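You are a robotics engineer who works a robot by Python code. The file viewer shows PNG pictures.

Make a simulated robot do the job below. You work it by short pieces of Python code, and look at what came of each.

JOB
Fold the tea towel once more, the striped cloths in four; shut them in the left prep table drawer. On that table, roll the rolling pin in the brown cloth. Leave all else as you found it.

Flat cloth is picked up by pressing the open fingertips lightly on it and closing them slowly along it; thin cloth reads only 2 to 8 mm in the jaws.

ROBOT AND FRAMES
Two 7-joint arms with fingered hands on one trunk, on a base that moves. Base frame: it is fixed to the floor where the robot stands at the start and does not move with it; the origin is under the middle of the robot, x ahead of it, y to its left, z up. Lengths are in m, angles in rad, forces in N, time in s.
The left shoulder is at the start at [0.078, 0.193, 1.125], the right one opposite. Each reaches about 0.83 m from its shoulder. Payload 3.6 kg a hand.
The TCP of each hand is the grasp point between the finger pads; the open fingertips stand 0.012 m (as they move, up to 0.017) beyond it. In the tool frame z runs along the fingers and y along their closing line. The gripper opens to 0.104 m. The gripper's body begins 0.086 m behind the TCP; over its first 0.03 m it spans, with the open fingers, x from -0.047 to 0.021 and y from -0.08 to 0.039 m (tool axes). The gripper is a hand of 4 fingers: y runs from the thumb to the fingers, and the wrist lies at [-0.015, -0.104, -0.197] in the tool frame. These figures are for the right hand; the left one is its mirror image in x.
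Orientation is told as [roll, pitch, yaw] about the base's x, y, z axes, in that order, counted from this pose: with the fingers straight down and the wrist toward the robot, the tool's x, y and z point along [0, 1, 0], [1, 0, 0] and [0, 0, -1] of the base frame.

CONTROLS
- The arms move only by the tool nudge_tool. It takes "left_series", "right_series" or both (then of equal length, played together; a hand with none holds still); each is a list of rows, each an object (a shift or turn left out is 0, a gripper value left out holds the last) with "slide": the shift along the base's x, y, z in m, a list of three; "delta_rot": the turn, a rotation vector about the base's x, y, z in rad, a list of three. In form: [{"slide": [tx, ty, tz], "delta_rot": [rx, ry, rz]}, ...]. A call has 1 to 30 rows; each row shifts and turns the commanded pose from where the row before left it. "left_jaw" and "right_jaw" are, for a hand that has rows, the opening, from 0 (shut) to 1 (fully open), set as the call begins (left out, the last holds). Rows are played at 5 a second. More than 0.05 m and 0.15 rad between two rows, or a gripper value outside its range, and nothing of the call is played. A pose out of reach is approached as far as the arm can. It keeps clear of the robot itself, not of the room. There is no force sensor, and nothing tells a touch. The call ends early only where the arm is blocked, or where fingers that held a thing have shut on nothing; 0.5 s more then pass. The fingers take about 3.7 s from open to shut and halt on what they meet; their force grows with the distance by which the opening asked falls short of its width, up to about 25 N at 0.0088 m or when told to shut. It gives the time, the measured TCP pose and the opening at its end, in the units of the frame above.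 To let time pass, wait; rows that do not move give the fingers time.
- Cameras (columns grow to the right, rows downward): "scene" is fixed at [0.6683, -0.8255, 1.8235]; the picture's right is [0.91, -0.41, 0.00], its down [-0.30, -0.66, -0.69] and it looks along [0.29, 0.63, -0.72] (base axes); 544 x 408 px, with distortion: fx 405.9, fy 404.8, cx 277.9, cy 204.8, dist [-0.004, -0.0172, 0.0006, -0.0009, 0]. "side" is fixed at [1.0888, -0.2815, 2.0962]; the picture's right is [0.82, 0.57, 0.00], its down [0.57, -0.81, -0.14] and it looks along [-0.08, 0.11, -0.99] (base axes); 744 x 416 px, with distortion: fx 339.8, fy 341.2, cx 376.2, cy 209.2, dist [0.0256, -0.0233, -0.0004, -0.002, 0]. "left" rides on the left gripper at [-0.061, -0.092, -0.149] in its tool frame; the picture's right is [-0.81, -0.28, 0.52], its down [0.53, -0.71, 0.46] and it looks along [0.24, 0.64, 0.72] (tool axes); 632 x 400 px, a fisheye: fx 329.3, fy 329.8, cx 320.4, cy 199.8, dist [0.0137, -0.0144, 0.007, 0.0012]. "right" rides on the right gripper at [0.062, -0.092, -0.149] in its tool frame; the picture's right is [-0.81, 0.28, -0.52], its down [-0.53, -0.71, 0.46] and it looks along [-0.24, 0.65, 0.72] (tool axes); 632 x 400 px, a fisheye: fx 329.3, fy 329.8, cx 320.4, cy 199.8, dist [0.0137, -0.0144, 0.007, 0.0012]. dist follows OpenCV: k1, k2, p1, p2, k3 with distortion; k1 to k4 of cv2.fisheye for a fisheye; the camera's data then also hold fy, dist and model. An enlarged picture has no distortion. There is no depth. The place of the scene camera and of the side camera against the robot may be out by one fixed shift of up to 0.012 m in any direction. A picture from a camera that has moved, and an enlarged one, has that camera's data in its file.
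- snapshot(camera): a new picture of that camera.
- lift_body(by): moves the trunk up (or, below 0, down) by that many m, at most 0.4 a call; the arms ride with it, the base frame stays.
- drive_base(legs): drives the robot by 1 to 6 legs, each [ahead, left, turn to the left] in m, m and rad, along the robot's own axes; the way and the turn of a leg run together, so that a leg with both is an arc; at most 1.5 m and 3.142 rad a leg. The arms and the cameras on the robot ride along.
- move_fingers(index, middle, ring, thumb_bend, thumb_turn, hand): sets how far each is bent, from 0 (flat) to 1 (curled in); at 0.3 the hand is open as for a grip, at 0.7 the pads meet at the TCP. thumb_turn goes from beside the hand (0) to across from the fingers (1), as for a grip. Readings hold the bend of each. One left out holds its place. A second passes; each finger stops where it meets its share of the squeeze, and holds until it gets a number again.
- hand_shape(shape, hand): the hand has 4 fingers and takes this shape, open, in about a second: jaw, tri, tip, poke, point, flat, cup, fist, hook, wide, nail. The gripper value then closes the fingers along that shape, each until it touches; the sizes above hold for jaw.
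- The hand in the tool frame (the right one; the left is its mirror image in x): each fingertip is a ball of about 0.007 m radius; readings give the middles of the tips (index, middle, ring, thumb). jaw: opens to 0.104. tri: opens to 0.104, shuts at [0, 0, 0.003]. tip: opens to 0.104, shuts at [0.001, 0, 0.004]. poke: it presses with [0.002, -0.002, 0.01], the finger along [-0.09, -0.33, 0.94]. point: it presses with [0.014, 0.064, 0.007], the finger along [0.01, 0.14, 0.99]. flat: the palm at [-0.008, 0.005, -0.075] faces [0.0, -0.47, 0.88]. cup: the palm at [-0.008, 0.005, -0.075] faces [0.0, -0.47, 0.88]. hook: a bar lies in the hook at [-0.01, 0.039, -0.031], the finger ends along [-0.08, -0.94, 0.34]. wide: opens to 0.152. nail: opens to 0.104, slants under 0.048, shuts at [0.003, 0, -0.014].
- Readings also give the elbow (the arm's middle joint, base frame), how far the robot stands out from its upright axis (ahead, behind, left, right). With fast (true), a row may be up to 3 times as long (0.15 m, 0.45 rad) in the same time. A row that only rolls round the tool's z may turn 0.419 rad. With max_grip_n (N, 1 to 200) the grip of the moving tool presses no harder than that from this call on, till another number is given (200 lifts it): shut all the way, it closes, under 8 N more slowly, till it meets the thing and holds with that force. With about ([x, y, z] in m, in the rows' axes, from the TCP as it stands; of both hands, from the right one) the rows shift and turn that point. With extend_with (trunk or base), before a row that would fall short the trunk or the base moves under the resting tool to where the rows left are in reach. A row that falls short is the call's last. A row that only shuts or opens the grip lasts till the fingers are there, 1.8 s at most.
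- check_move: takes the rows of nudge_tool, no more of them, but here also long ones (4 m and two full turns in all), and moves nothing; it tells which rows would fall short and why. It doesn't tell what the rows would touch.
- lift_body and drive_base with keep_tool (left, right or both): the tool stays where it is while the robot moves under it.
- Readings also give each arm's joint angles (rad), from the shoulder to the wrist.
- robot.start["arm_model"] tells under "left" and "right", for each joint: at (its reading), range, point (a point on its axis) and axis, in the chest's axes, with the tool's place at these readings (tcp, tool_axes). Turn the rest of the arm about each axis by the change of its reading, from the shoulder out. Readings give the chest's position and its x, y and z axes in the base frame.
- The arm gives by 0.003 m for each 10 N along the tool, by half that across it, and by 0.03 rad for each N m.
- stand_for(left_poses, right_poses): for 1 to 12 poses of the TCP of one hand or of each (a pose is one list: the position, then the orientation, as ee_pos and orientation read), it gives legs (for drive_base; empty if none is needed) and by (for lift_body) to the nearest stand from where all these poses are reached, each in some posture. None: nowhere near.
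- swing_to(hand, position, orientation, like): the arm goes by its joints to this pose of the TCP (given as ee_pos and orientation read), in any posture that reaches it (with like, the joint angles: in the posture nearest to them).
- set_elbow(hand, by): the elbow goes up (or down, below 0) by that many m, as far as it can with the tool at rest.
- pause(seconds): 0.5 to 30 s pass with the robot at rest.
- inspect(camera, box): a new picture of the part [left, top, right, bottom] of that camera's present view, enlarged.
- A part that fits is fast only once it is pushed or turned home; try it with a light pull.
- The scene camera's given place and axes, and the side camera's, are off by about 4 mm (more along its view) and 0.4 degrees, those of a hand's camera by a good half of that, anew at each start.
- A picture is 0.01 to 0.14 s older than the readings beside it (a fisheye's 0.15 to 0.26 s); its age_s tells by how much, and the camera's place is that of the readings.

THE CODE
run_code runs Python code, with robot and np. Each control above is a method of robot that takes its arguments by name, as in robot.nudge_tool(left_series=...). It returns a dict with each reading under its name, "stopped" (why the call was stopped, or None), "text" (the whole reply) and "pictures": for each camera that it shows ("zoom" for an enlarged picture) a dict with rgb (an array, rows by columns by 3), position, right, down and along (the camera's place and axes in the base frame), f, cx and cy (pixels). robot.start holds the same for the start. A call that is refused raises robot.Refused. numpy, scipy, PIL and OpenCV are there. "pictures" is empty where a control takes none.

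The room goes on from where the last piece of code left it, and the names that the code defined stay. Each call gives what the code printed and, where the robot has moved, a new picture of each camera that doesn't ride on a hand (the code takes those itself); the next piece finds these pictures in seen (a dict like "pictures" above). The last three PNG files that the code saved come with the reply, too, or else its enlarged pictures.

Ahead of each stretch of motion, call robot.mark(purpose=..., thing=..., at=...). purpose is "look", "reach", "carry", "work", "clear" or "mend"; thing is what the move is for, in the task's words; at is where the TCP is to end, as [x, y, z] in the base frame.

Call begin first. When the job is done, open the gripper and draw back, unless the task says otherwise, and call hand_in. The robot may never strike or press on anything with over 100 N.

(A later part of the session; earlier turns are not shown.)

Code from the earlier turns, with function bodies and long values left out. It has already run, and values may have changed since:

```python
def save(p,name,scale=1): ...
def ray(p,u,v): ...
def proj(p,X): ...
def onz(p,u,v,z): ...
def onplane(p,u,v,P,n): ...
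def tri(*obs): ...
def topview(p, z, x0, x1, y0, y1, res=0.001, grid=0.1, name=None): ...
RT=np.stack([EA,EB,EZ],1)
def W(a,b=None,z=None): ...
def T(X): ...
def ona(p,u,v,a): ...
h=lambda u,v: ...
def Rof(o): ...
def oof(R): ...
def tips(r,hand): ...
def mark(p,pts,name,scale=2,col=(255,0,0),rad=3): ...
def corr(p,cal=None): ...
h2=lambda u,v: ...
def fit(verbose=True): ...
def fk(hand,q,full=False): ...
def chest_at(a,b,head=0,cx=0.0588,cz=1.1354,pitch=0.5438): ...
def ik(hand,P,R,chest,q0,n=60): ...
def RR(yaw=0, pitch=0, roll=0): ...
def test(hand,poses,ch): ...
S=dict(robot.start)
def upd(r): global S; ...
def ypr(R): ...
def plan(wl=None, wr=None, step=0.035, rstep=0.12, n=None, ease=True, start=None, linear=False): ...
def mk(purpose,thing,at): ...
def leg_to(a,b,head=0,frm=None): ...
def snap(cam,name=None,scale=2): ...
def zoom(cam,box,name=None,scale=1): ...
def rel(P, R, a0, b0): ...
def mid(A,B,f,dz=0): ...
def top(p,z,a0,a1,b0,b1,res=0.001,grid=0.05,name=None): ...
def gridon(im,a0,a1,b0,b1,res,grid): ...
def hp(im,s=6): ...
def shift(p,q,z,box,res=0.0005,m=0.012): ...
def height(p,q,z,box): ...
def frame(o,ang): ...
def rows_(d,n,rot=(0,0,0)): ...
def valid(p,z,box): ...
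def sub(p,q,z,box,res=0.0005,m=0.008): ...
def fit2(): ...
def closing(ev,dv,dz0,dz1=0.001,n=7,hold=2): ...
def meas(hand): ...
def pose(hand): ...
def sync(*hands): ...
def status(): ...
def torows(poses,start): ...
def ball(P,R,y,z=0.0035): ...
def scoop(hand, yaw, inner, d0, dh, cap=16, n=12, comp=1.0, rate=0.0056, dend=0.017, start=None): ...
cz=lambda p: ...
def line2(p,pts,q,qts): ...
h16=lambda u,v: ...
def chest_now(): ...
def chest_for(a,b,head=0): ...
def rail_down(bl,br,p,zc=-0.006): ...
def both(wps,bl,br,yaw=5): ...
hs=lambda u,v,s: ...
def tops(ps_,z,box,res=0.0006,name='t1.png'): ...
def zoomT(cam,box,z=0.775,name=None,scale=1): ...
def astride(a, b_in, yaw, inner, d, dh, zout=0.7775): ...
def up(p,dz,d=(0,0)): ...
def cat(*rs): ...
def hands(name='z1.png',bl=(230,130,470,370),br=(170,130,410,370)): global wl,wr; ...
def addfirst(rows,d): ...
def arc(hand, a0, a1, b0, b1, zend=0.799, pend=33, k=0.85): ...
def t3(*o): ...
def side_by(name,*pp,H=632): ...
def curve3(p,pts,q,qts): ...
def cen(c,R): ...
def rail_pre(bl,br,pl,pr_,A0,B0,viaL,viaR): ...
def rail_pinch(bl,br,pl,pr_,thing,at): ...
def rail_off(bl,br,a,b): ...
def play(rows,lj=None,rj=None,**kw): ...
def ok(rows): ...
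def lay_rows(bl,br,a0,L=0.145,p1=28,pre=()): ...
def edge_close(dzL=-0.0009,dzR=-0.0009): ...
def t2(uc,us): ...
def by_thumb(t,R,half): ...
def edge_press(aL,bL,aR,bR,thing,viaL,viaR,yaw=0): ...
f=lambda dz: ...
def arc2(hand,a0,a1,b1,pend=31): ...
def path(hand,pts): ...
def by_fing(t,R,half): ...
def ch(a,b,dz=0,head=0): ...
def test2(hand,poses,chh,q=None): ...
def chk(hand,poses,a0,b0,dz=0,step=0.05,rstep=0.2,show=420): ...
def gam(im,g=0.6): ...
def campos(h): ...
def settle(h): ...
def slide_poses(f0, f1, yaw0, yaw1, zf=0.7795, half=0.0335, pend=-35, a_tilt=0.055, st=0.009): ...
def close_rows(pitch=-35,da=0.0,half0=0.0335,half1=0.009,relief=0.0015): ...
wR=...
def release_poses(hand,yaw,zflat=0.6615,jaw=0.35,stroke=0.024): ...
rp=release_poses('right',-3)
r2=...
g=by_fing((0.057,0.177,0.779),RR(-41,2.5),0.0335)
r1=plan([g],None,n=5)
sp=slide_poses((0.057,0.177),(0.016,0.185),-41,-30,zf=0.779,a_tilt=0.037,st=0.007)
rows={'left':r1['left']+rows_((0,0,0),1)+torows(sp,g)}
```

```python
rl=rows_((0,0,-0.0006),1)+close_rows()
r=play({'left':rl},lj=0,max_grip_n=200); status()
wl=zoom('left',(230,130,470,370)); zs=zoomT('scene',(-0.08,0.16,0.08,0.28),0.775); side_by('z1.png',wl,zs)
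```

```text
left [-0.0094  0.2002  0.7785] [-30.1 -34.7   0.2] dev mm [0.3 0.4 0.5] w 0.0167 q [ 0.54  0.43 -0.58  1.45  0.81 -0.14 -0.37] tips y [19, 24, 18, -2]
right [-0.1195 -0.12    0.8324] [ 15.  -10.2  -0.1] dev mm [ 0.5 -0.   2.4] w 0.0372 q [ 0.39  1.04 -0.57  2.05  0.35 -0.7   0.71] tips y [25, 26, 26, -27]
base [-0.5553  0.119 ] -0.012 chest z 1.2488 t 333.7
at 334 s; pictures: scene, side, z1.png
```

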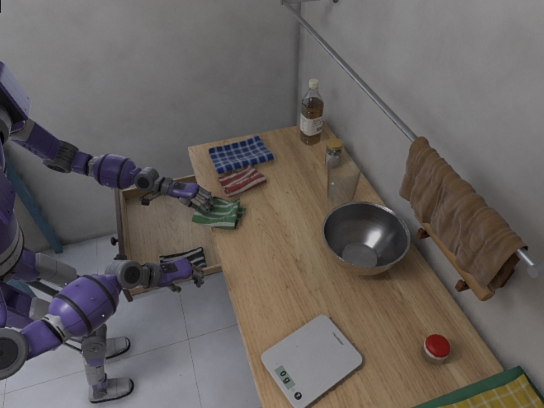

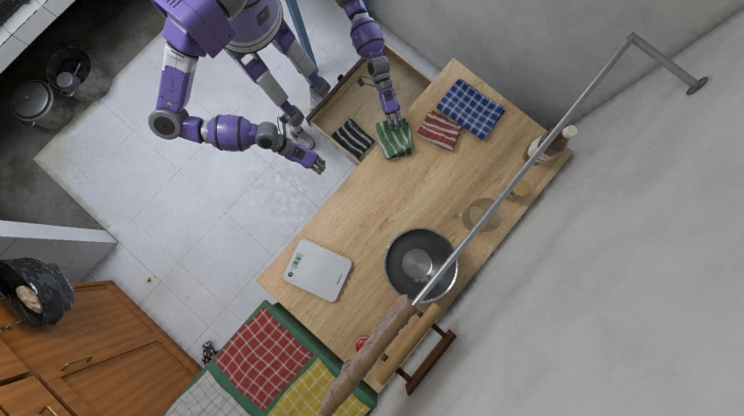

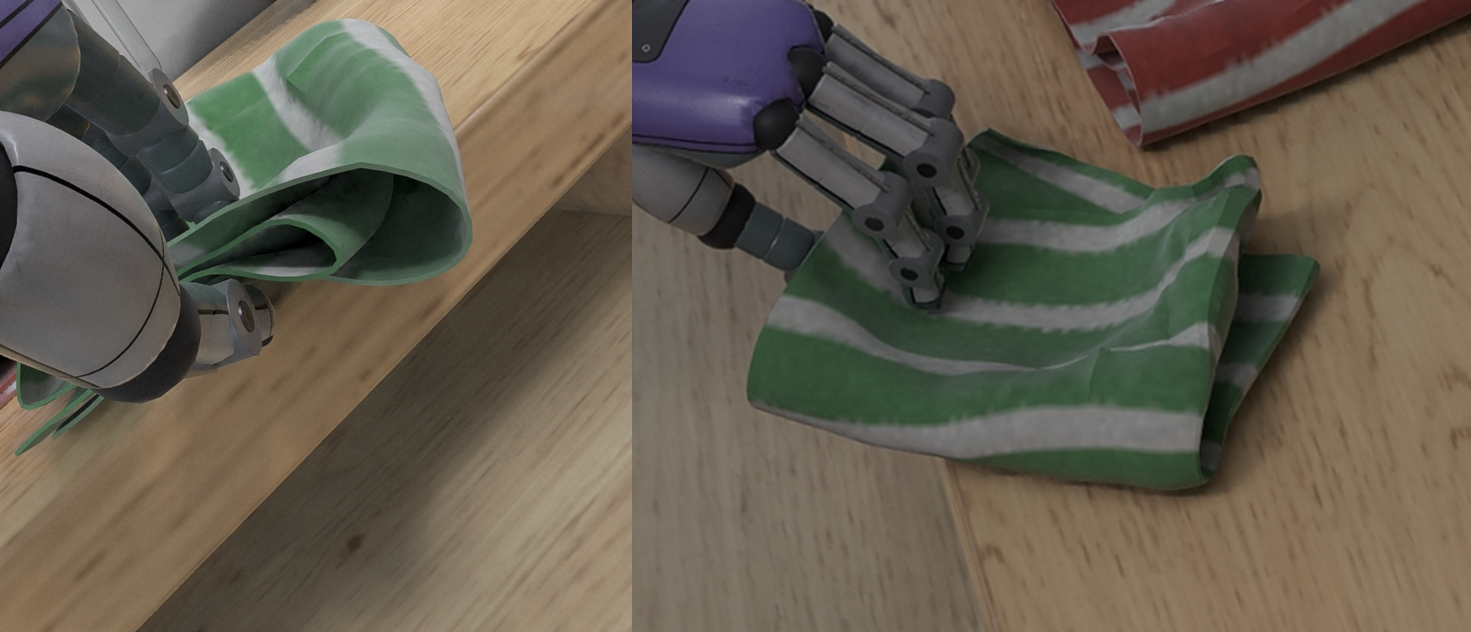

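```python
print(np.round(T(tips(S,'left')),4))
mk('carry','green striped cloth',(-0.15,0.225,0.674))
r=play({'left':rows_((-0.003,0.0015,0.003),2)+rows_((0,0,0.002),2)}); status(); print(np.round(T(tips(S,'left')),4))
wl=zoom('left',(230,130,470,370)); zs=zoomT('scene',(-0.08,0.16,0.08,0.28),0.775); side_by('z1.png',wl,zs)
```

```text
[[ 0.0023  0.186   0.7866]
 [ 0.0156  0.1987  0.7892]
 [ 0.0174  0.2174  0.7894]
 [-0.0102  0.1998  0.7747]]
left [-0.0114  0.202   0.7832] [-30.1 -34.8   0.2] dev mm [1.3 0.6 0.2] w 0.0133 q [ 0.52  0.43 -0.56  1.48  0.8  -0.16 -0.36] tips y [18, 23, 16, 2]
right [-0.1193 -0.12    0.8322] [ 15.  -10.2  -0.1] dev mm [0.7 0.  2.2] w 0.0372 q [ 0.39  1.04 -0.57  2.05  0.35 -0.7   0.71] tips y [25, 26, 26, -27]
base [-0.5553  0.119 ] -0.012 chest z 1.2488 t 335.0
[[-0.0006  0.1882  0.7907]
 [ 0.0115  0.2014  0.7939]
 [ 0.0141  0.2195  0.7922]
 [-0.0102  0.2009  0.7841]]
at 335 s; pictures: scene, side, z1.png
```

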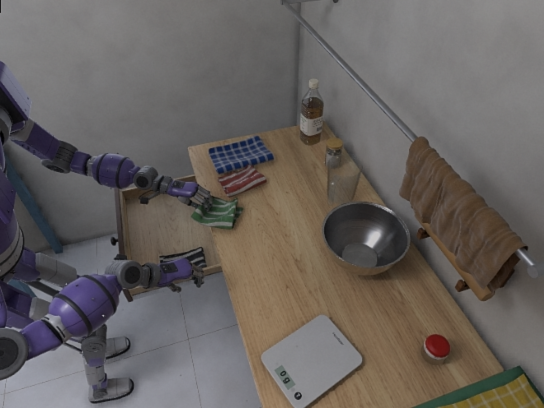

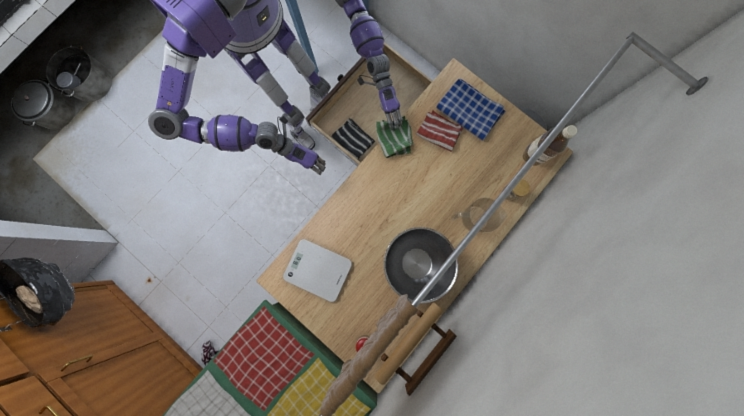

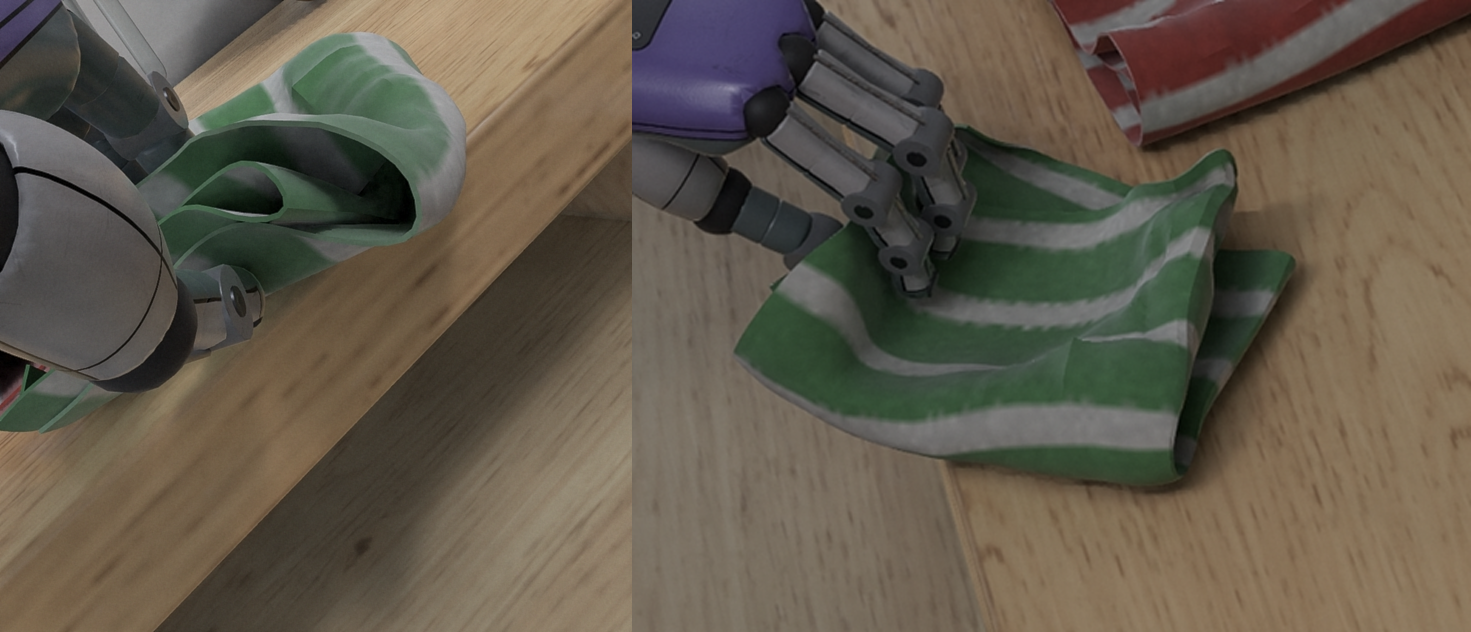

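```python
wL=[((-0.016,0.204,0.805),RR(-29,-33)),((-0.036,0.21,0.85),RR(-24,-25)),((-0.075,0.22,0.87),RR(-15,-18)),((-0.062,0.226,0.84),RR(-5,-15))]
rows=plan(wL,None,step=0.018)
if ok(rows):
    r=play(rows); status()
    wl=zoom('left',(240,130,510,400)); wr=snap('right'); zs=zoomT('scene',(-0.15,0.05,0.12,0.33),0.77); side_by('z1.png',wl,zs); wr=zoom('right',(40,0,280,200),'z2.png')
```

```text
left [-0.0607  0.2268  0.8403] [ -5.3 -15.1   0.3] dev mm [1.3 0.8 0.3] w 0.0121 q [ 0.38  0.21 -0.35  1.97 -0.1  -1.05  0.38] tips y [17, 20, 15, 2]
right [-0.1194 -0.12    0.8322] [ 15.  -10.2  -0.1] dev mm [0.6 0.  2.2] w 0.0372 q [ 0.39  1.04 -0.57  2.06  0.35 -0.71  0.71] tips y [25, 26, 26, -27]
base [-0.5553  0.119 ] -0.012 chest z 1.248 t 337.8
at 339 s; pictures: scene, side, z1.png, z2.png
```

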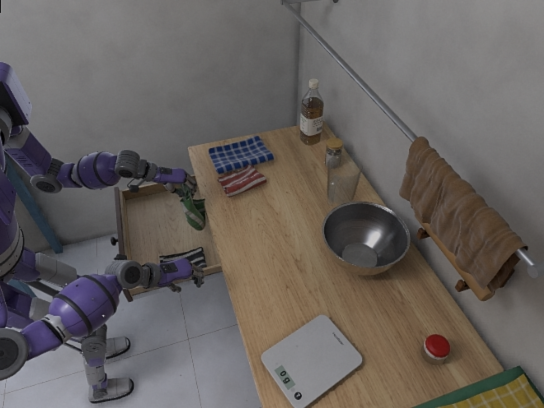

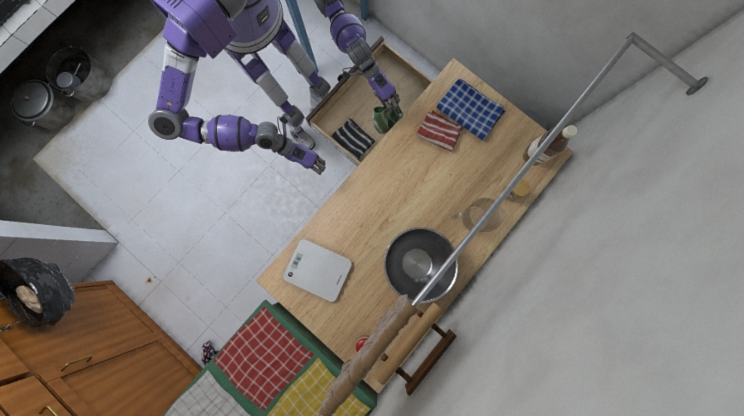

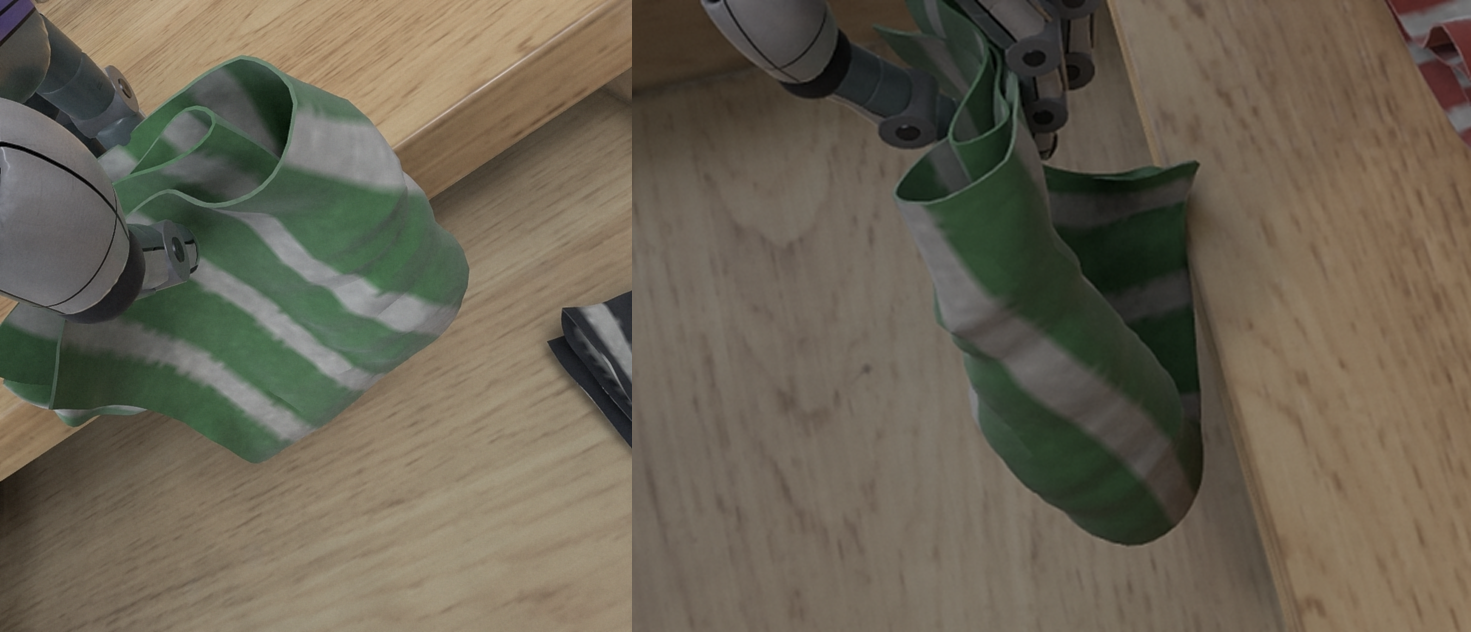

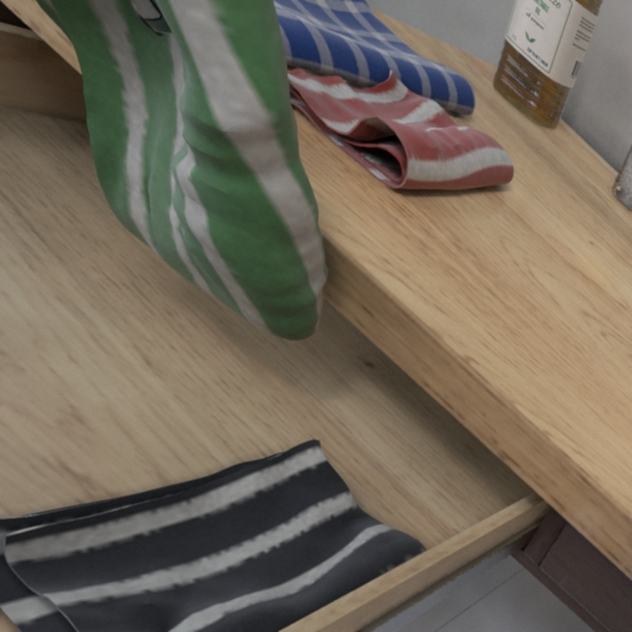

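```python
wL=[((a_,0.226,z_),RR(-3,p)) for a_,z_,p in [(-0.066,0.80,-24),(-0.082,0.772,-30),(-0.112,0.738,-30),(-0.14,0.706,-27),(-0.162,0.679,-24),(-0.17,0.670,-22)]]
rows=plan(wL,None,step=0.017)
if ok(rows):
    r=play(rows); status()
    wl=zoom('left',(240,130,510,400)); zs=zoomT('scene',(-0.22,0.02,0.13,0.33),0.66); zd=zoomT('side',(-0.22,0.02,0.13,0.33),0.66); side_by('z1.png',wl,zs)
    tops([zs,zd],0.655,(-0.23,0.02,0.12,0.33),0.0004,'t1.png')
```

```text
left [-0.1694  0.2267  0.67  ] [ -3.2 -22.    0.1] dev mm [0.6 0.7 0. ] w 0.0121 q [ 0.05  0.22 -0.45  1.59 -0.97 -0.43  1.22] tips y [17, 20, 15, 2]
right [-0.1191 -0.1201  0.8318] [ 15.  -10.2  -0.1] dev mm [ 0.9 -0.1  1.8] w 0.0372 q [ 0.39  1.04 -0.57  2.05  0.35 -0.7   0.71] tips y [25, 26, 26, -27]
base [-0.5553  0.119 ] -0.012 chest z 1.249 t 342.5
at 343 s; pictures: scene, side, z1.png, t1.png
```

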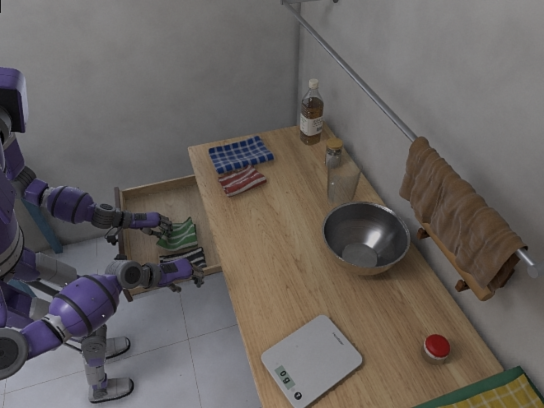

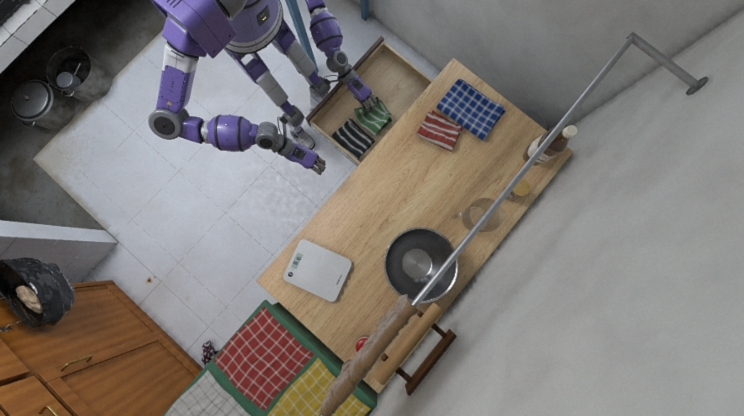

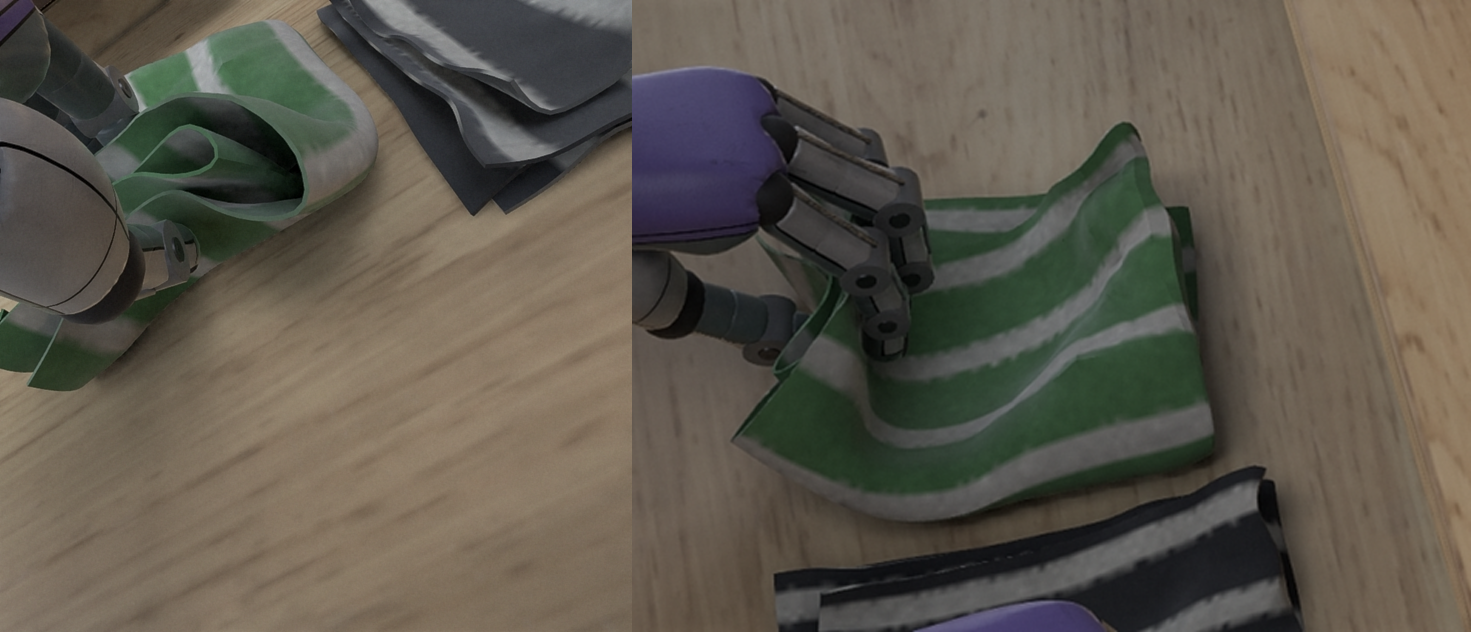

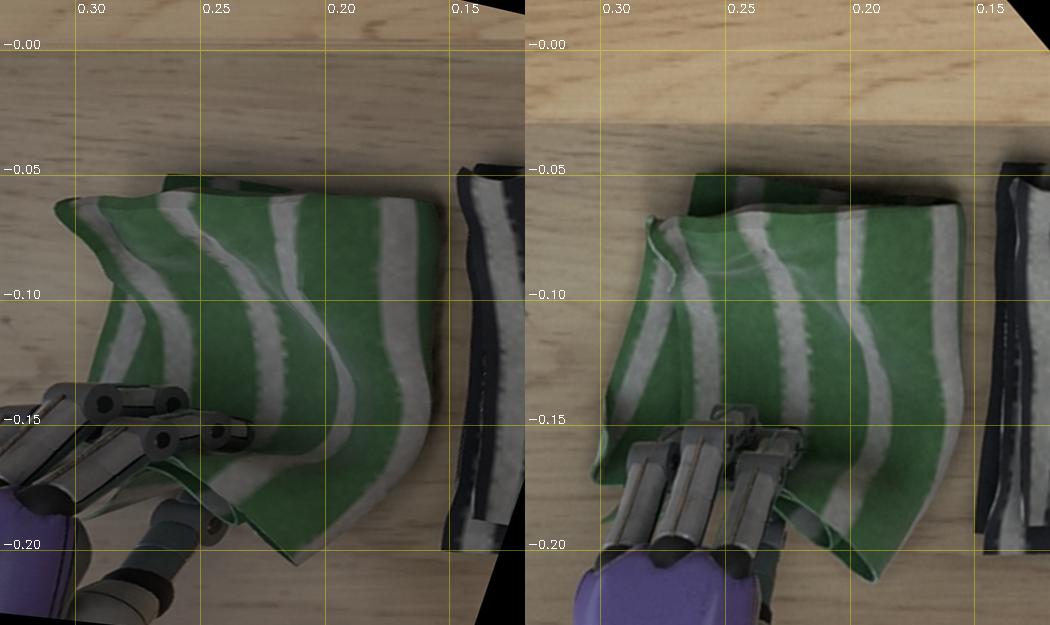

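```python
def release_poses(hand,yaw,zflat=0.6615,jaw=0.35,stroke=0.024):
    P,R=pose(hand); y0=float(np.mean([t[1] for t in S[hand+'_fingertips'][:2]])); F=P+RT.T@R@np.array([0,y0,0.004]); p0=ypr(R)[1]; out=[]
    e=np.array([np.cos(np.radians(yaw)),np.sin(np.radians(yaw)),0]); h1=0.0075+0.052*jaw; n=6
    for k in range(1,n+1):
        out.append(by_fing(F-e*0.0006*k+np.array([0,0,-0.0003*k]),RR(yaw,p0*(1-k/n)),min(h1,max(y0,0.006+0.0028*(k+0.5)))))
    z0=F[2]-0.002
    for s,f in [(0.3,0.3),(0.55,0.62),(0.8,0.88),(1,1),(1,1)]:
        Q=F-e*(0.0036+(stroke-0.0036)*s); Q[2]=z0+(zflat-z0)*f; out.append(by_fing(Q,RR(yaw,0),h1))
    return out
rp=release_poses('left',-3,stroke=0.036)
print(rp[-1][0])
r2=plan([up(rp[-1],0.04),((-0.17,0.27,0.775),RR(-3,-3))],None,start={'left':rp[-1]},step=0.025)
rows={'left':torows(rp,pose('left'))+r2['left']}
if ok(rows):
    mk('clear','green striped cloth',(-0.17,0.27,0.775))
    r=play(rows,lj=0.35); status()
    wl=zoom('left',(250,130,520,400)); zs=zoomT('scene',(-0.22,0.02,0.13,0.33),0.66); zd=zoomT('side',(-0.22,0.02,0.13,0.33),0.66); side_by('z1.png',wl,zs)
    wr=zoom('right',(40,100,240,300),'z2.png')
    tops([zs,zd,wl],0.655,(-0.23,0.02,0.12,0.33),0.0004,'t1.png')
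```

```text
[-0.2132  0.2283  0.6655]
left [-0.1693  0.2701  0.7756] [-3.2 -2.8  0.3] dev mm [0.7 0.1 0.6] w 0.035 q [ 0.25  0.58 -0.55  2.09 -0.04 -1.11  0.75] tips y [25, 26, 26, -27]
right [-0.1192 -0.1201  0.8317] [ 15.  -10.2  -0.1] dev mm [ 0.8 -0.1  1.7] w 0.0372 q [ 0.39  1.04 -0.57  2.05  0.35 -0.7   0.71] tips y [25, 26, 26, -27]
base [-0.5553  0.119 ] -0.012 chest z 1.249 t 346.8
at 347 s; pictures: scene, side, z1.png, z2.png, t1.png
```

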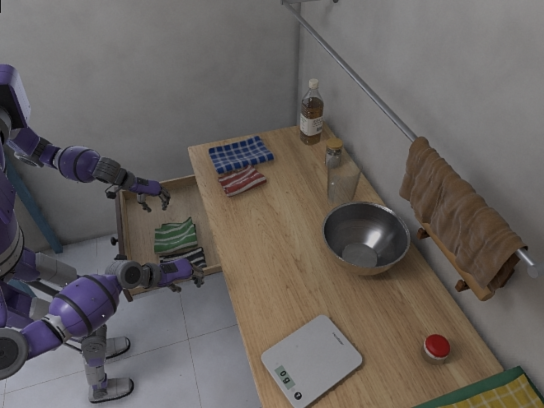

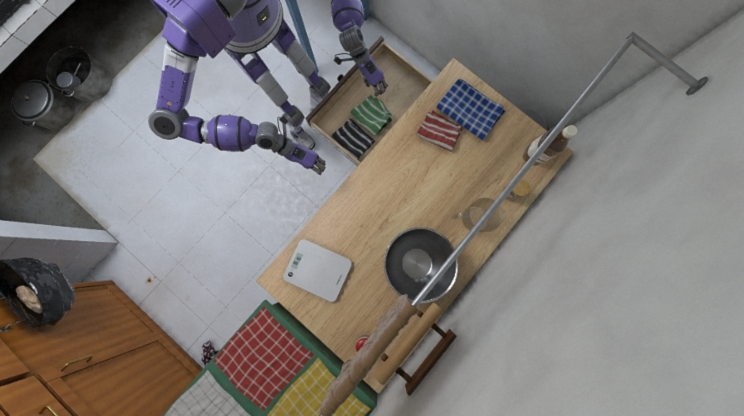

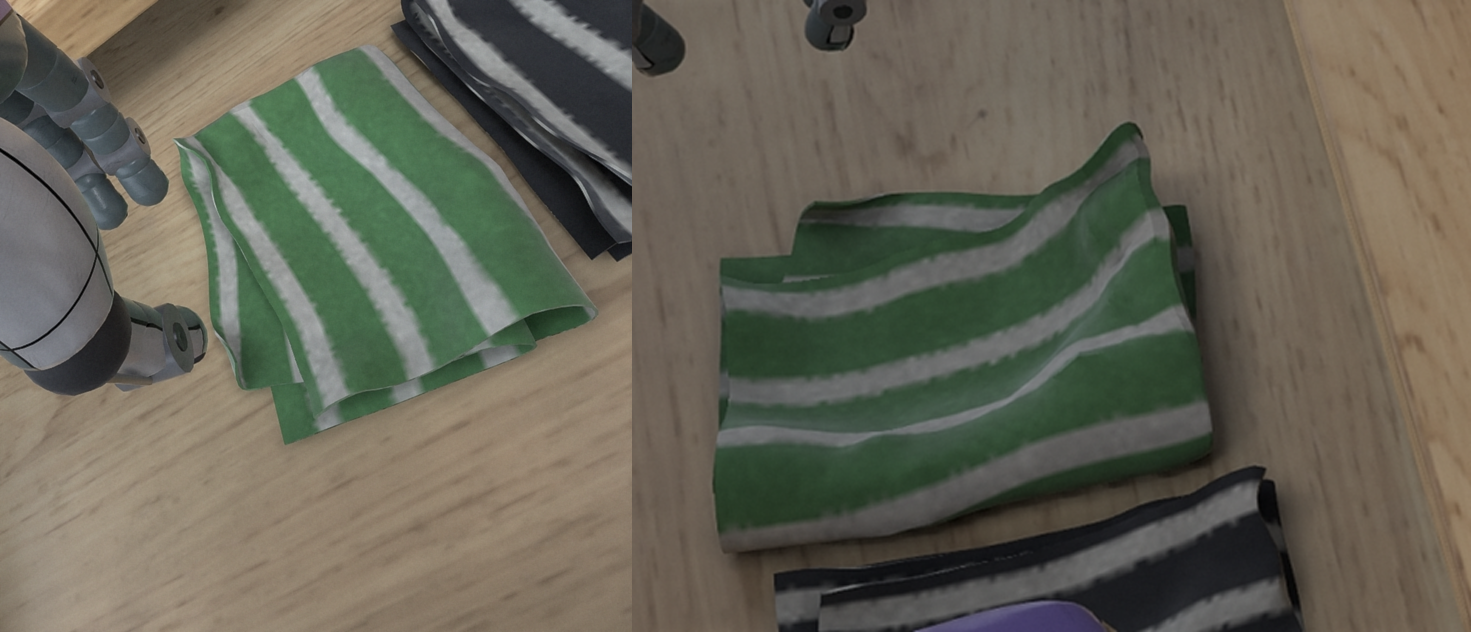

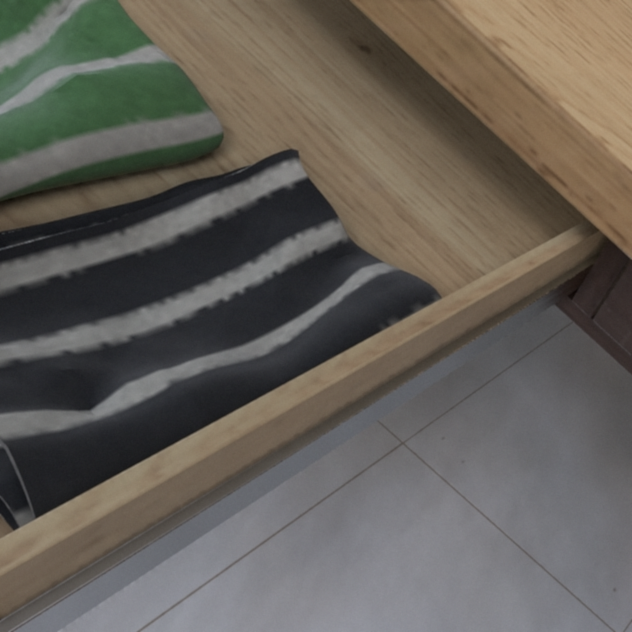

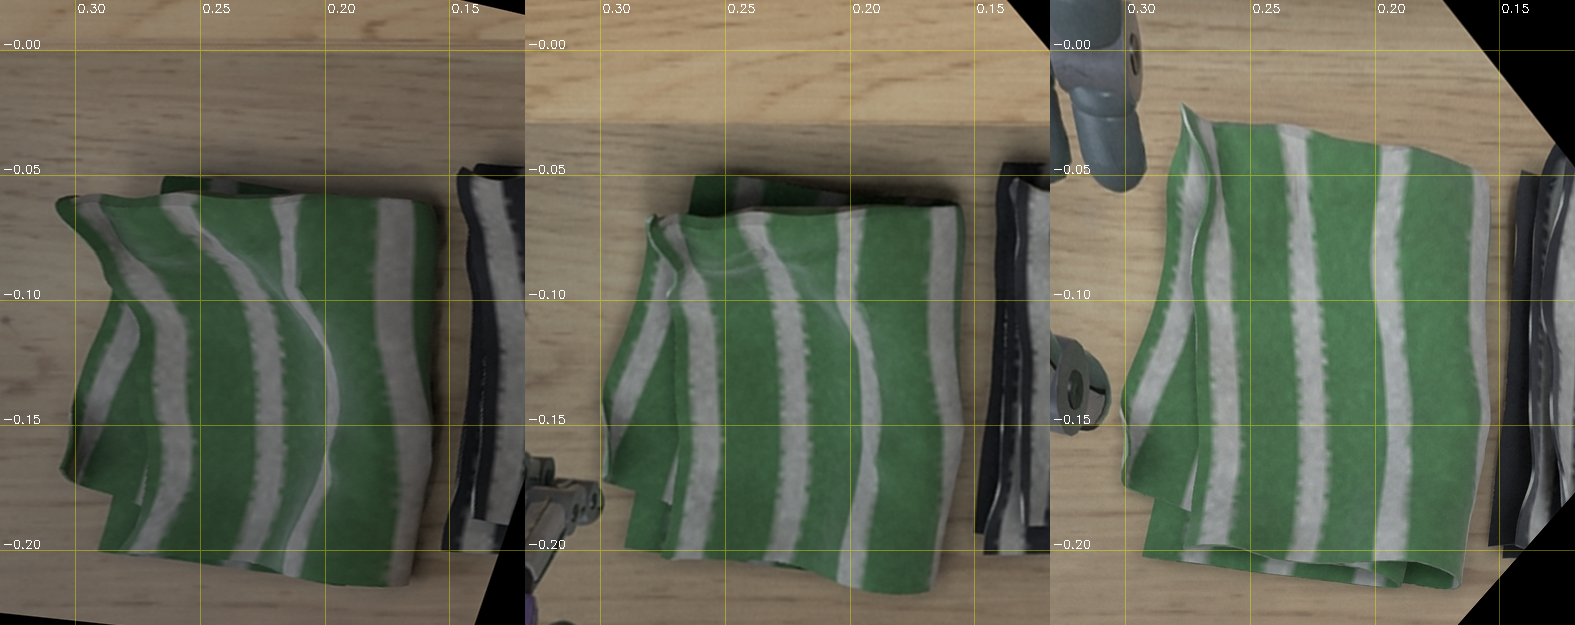

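```python
h35=0.0257
p1=by_fing((-0.074,0.222,0.663),RR(-3,4),h35)
mk('work','green striped cloth',p1[0])
r=play(plan([((-0.115,0.235,0.735),RR(-3,2)),up(p1,0.03),p1],None,step=0.02)); status()
g=by_fing((0.118,0.468,0.7795),RR(-3,2.5),0.0335)
rows=plan([up(p1,0.05),((-0.10,0.30,0.80),RR(-3,0)),((-0.02,0.41,0.85),RR(-3,0)),up(g,0.06)],None,step=0.035)
if ok(rows):
    mk('reach','tea towel',g[0])
    r=play(rows,lj=0.5); status()
    wl=zoom('left',(230,130,500,400)); zs=zoomT('scene',(-0.22,0.02,0.13,0.33),0.66); zd=zoomT('side',(-0.22,0.02,0.13,0.33),0.66); side_by('z1.png',wl,zs)
    tops([zs,zd],0.655,(-0.23,0.02,0.12,0.33),0.0004,'t1.png')
```

```text
left [-0.0986  0.2234  0.6691] [-3.2  4.1  0. ] dev mm [0.8 0.  0.3] w 0.035 q [ 0.53  0.3  -0.65  1.44  0.   -0.92  0.66] tips y [25, 26, 26, -27]
right [-0.1191 -0.1202  0.8318] [ 15.  -10.2  -0.1] dev mm [ 0.9 -0.2  1.8] w 0.0372 q [ 0.39  1.04 -0.57  2.05  0.35 -0.7   0.71] tips y [25, 26, 26, -27]
base [-0.5553  0.119 ] -0.012 chest z 1.249 t 349.2
left [0.0854 0.4701 0.8451] [-3.3  2.9 -0.1] dev mm [0.7 0.4 0.1] w 0.0508 q [ 1.13  0.57 -0.46  0.95  0.77 -0.99 -0.08] tips y [32, 33, 34, -34]
right [-0.119  -0.1202  0.8317] [ 15.  -10.2  -0.1] dev mm [ 1.  -0.2  1.7] w 0.0372 q [ 0.39  1.04 -0.57  2.05  0.35 -0.7   0.71] tips y [25, 26, 26, -27]
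base [-0.5553  0.119 ] -0.012 chest z 1.2488 t 352.7
at 353 s; pictures: scene, side, z1.png, t1.png
```

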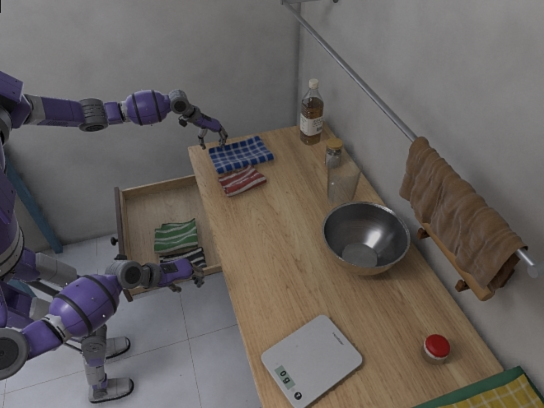

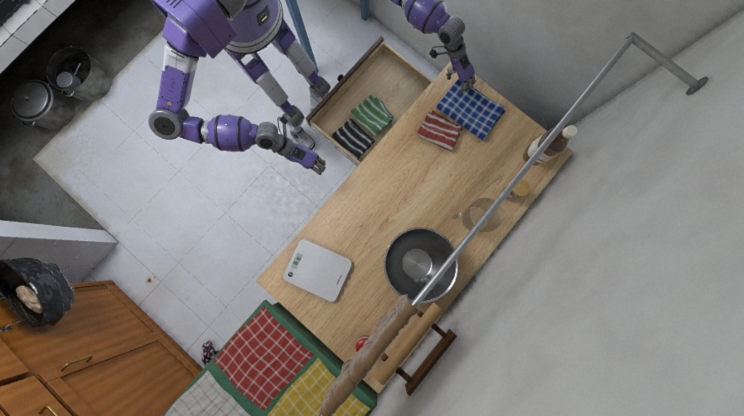

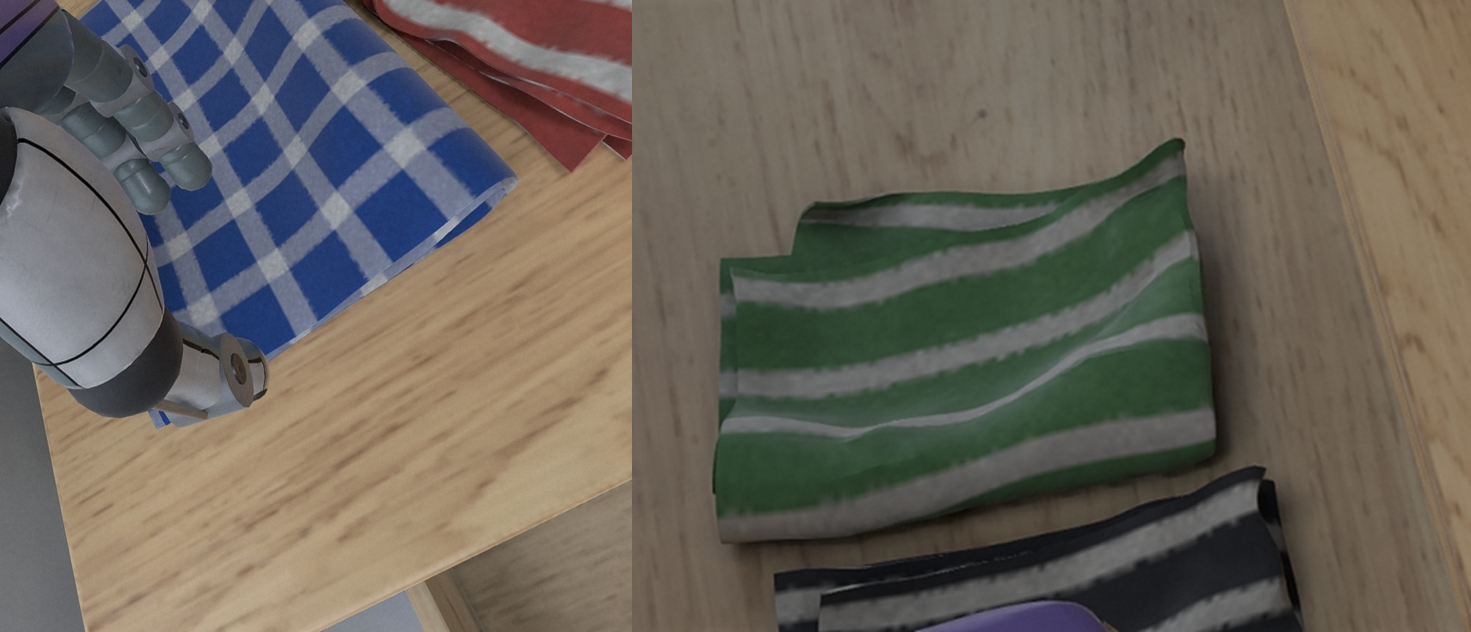

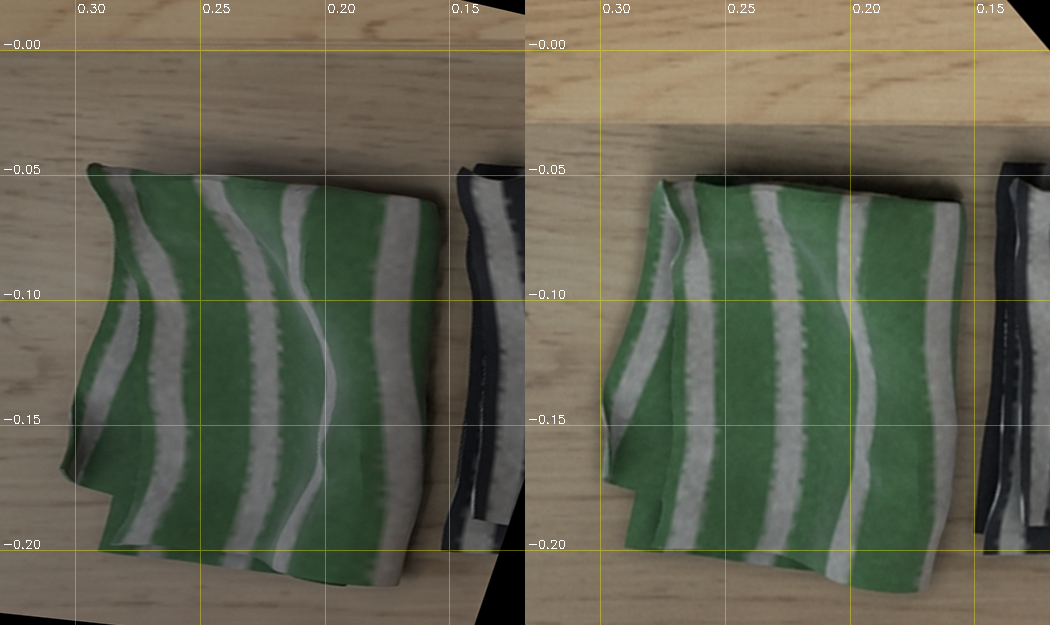

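```python
g=by_fing((0.118,0.468,0.779),RR(-3,2.5),0.0335)
r1=plan([g],None,n=6)
sp=slide_poses((0.118,0.468),(0.016,0.474),-3,-3,zf=0.779,a_tilt=0.053,st=0.008)
rows={'left':r1['left']+rows_((0,0,0),1)+torows(sp,g)}
if ok(rows):
    mk('reach','tea towel',sp[-1][0])
    r=play(rows); status()
    wl=zoom('left',(230,130,470,370)); zs=zoomT('scene',(-0.08,0.26,0.22,0.58),0.775); zd=zoomT('side',(-0.08,0.26,0.22,0.58),0.775); side_by('z1.png',wl,zs)
    tops([zs,zd],0.776,(-0.08,0.26,0.22,0.58),0.0005,'t1.png'); print(np.round(T(tips(S,'left')),4))
```

```text
left [-0.0107  0.4762  0.7665] [ -3.3 -35.4   0.3] dev mm [3.  0.6 3.4] w 0.0527 q [ 0.37  0.66 -0.27  1.3   0.62  0.05  0.06] tips y [35, 34, 34, -34]
right [-0.1192 -0.1203  0.832 ] [ 15.  -10.2  -0.1] dev mm [ 0.8 -0.3  2. ] w 0.0372 q [ 0.39  1.04 -0.57  2.05  0.35 -0.7   0.71] tips y [25, 26, 26, -27]
base [-0.5553  0.119 ] -0.012 chest z 1.2487 t 357.9
[[ 0.0195  0.4679  0.7832]
 [ 0.0198  0.4853  0.7831]
 [ 0.019   0.5025  0.7862]
 [-0.0364  0.4795  0.7447]]
at 358 s; pictures: scene, side, z1.png, t1.png
```

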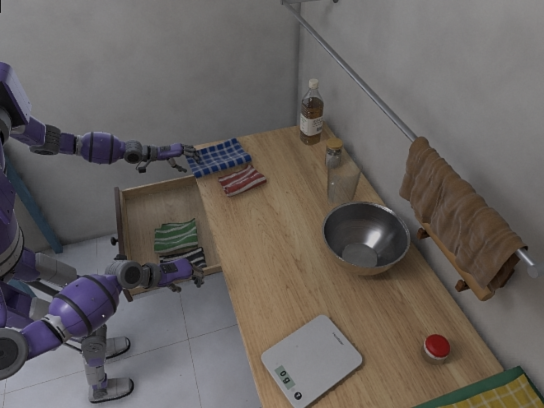

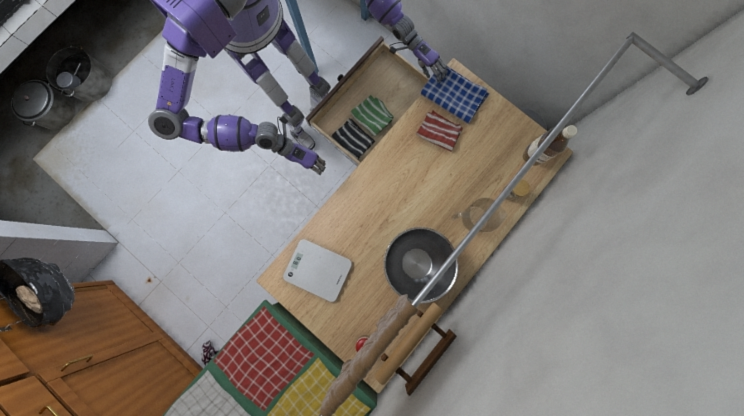

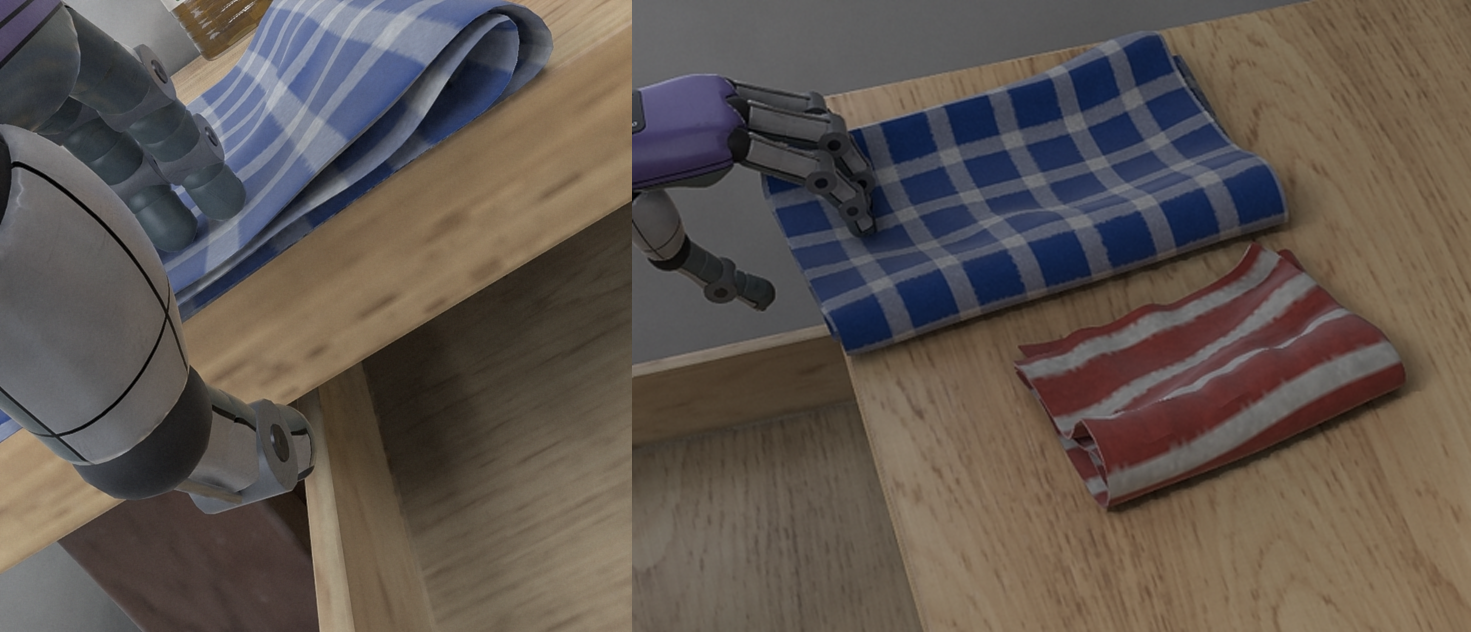

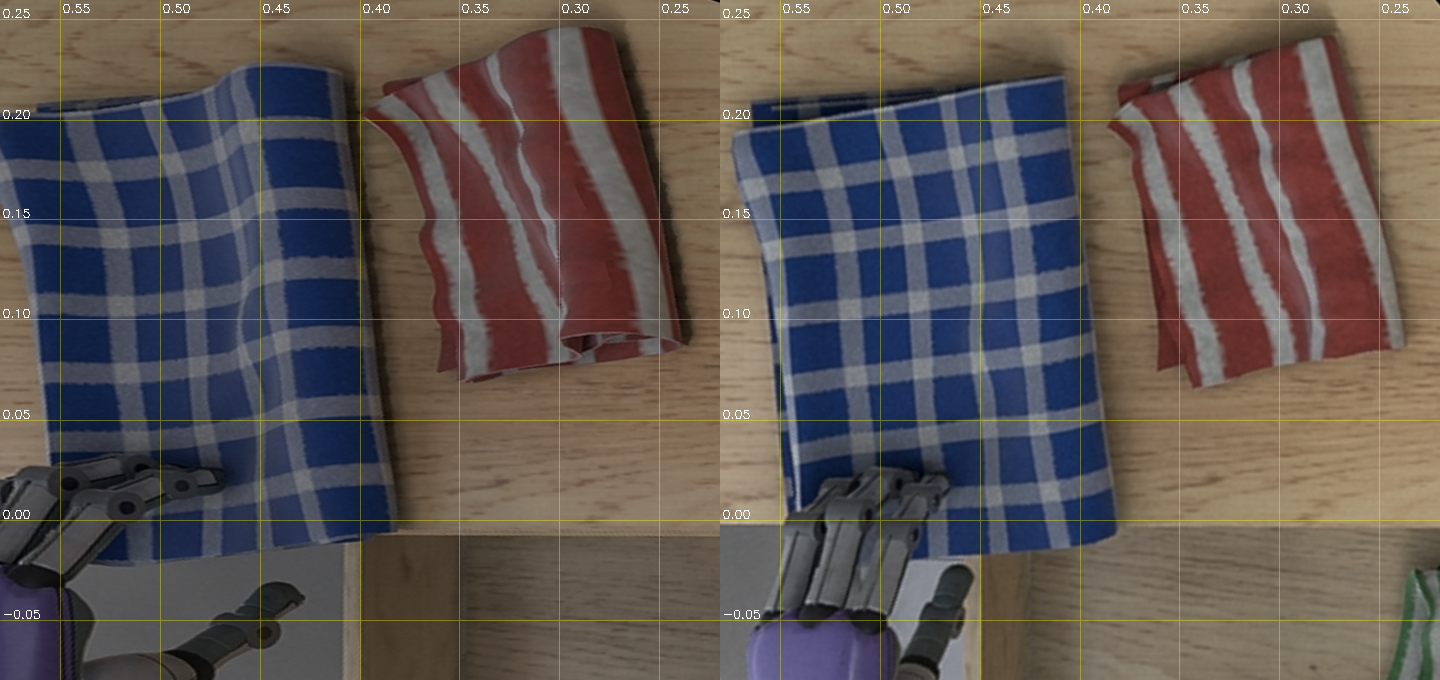

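```python
rl=rows_((-0.003,0,0.0025),1)
r=play({'left':rl})
r=play({'left':close_rows(da=-0.002)},lj=0,max_grip_n=200); status(); print(np.round(T(tips(S,'left')),4))
wl=zoom('left',(230,130,470,370)); zs=zoomT('scene',(-0.08,0.16,0.36,0.58),0.775); side_by('z1.png',wl,zs)
```

```text
left [-0.016   0.4762  0.785 ] [ -3.6 -35.2   0.4] dev mm [2.6 0.7 3.9] w 0.0019 q [ 0.32  0.66 -0.19  1.4   0.61 -0.02  0.05] tips y [12, 11, 7, -7]
right [-0.1192 -0.1204  0.832 ] [ 15.  -10.2  -0.1] dev mm [ 0.8 -0.4  2. ] w 0.0372 q [ 0.39  1.04 -0.57  2.05  0.35 -0.7   0.71] tips y [25, 26, 26, -27]
base [-0.5552  0.119 ] -0.012 chest z 1.2488 t 361.3
[[-0.004   0.4666  0.7879]
 [-0.004   0.4864  0.788 ]
 [-0.0087  0.5039  0.7886]
 [-0.02    0.4759  0.7786]]
at 361 s; pictures: scene, side, z1.png
```

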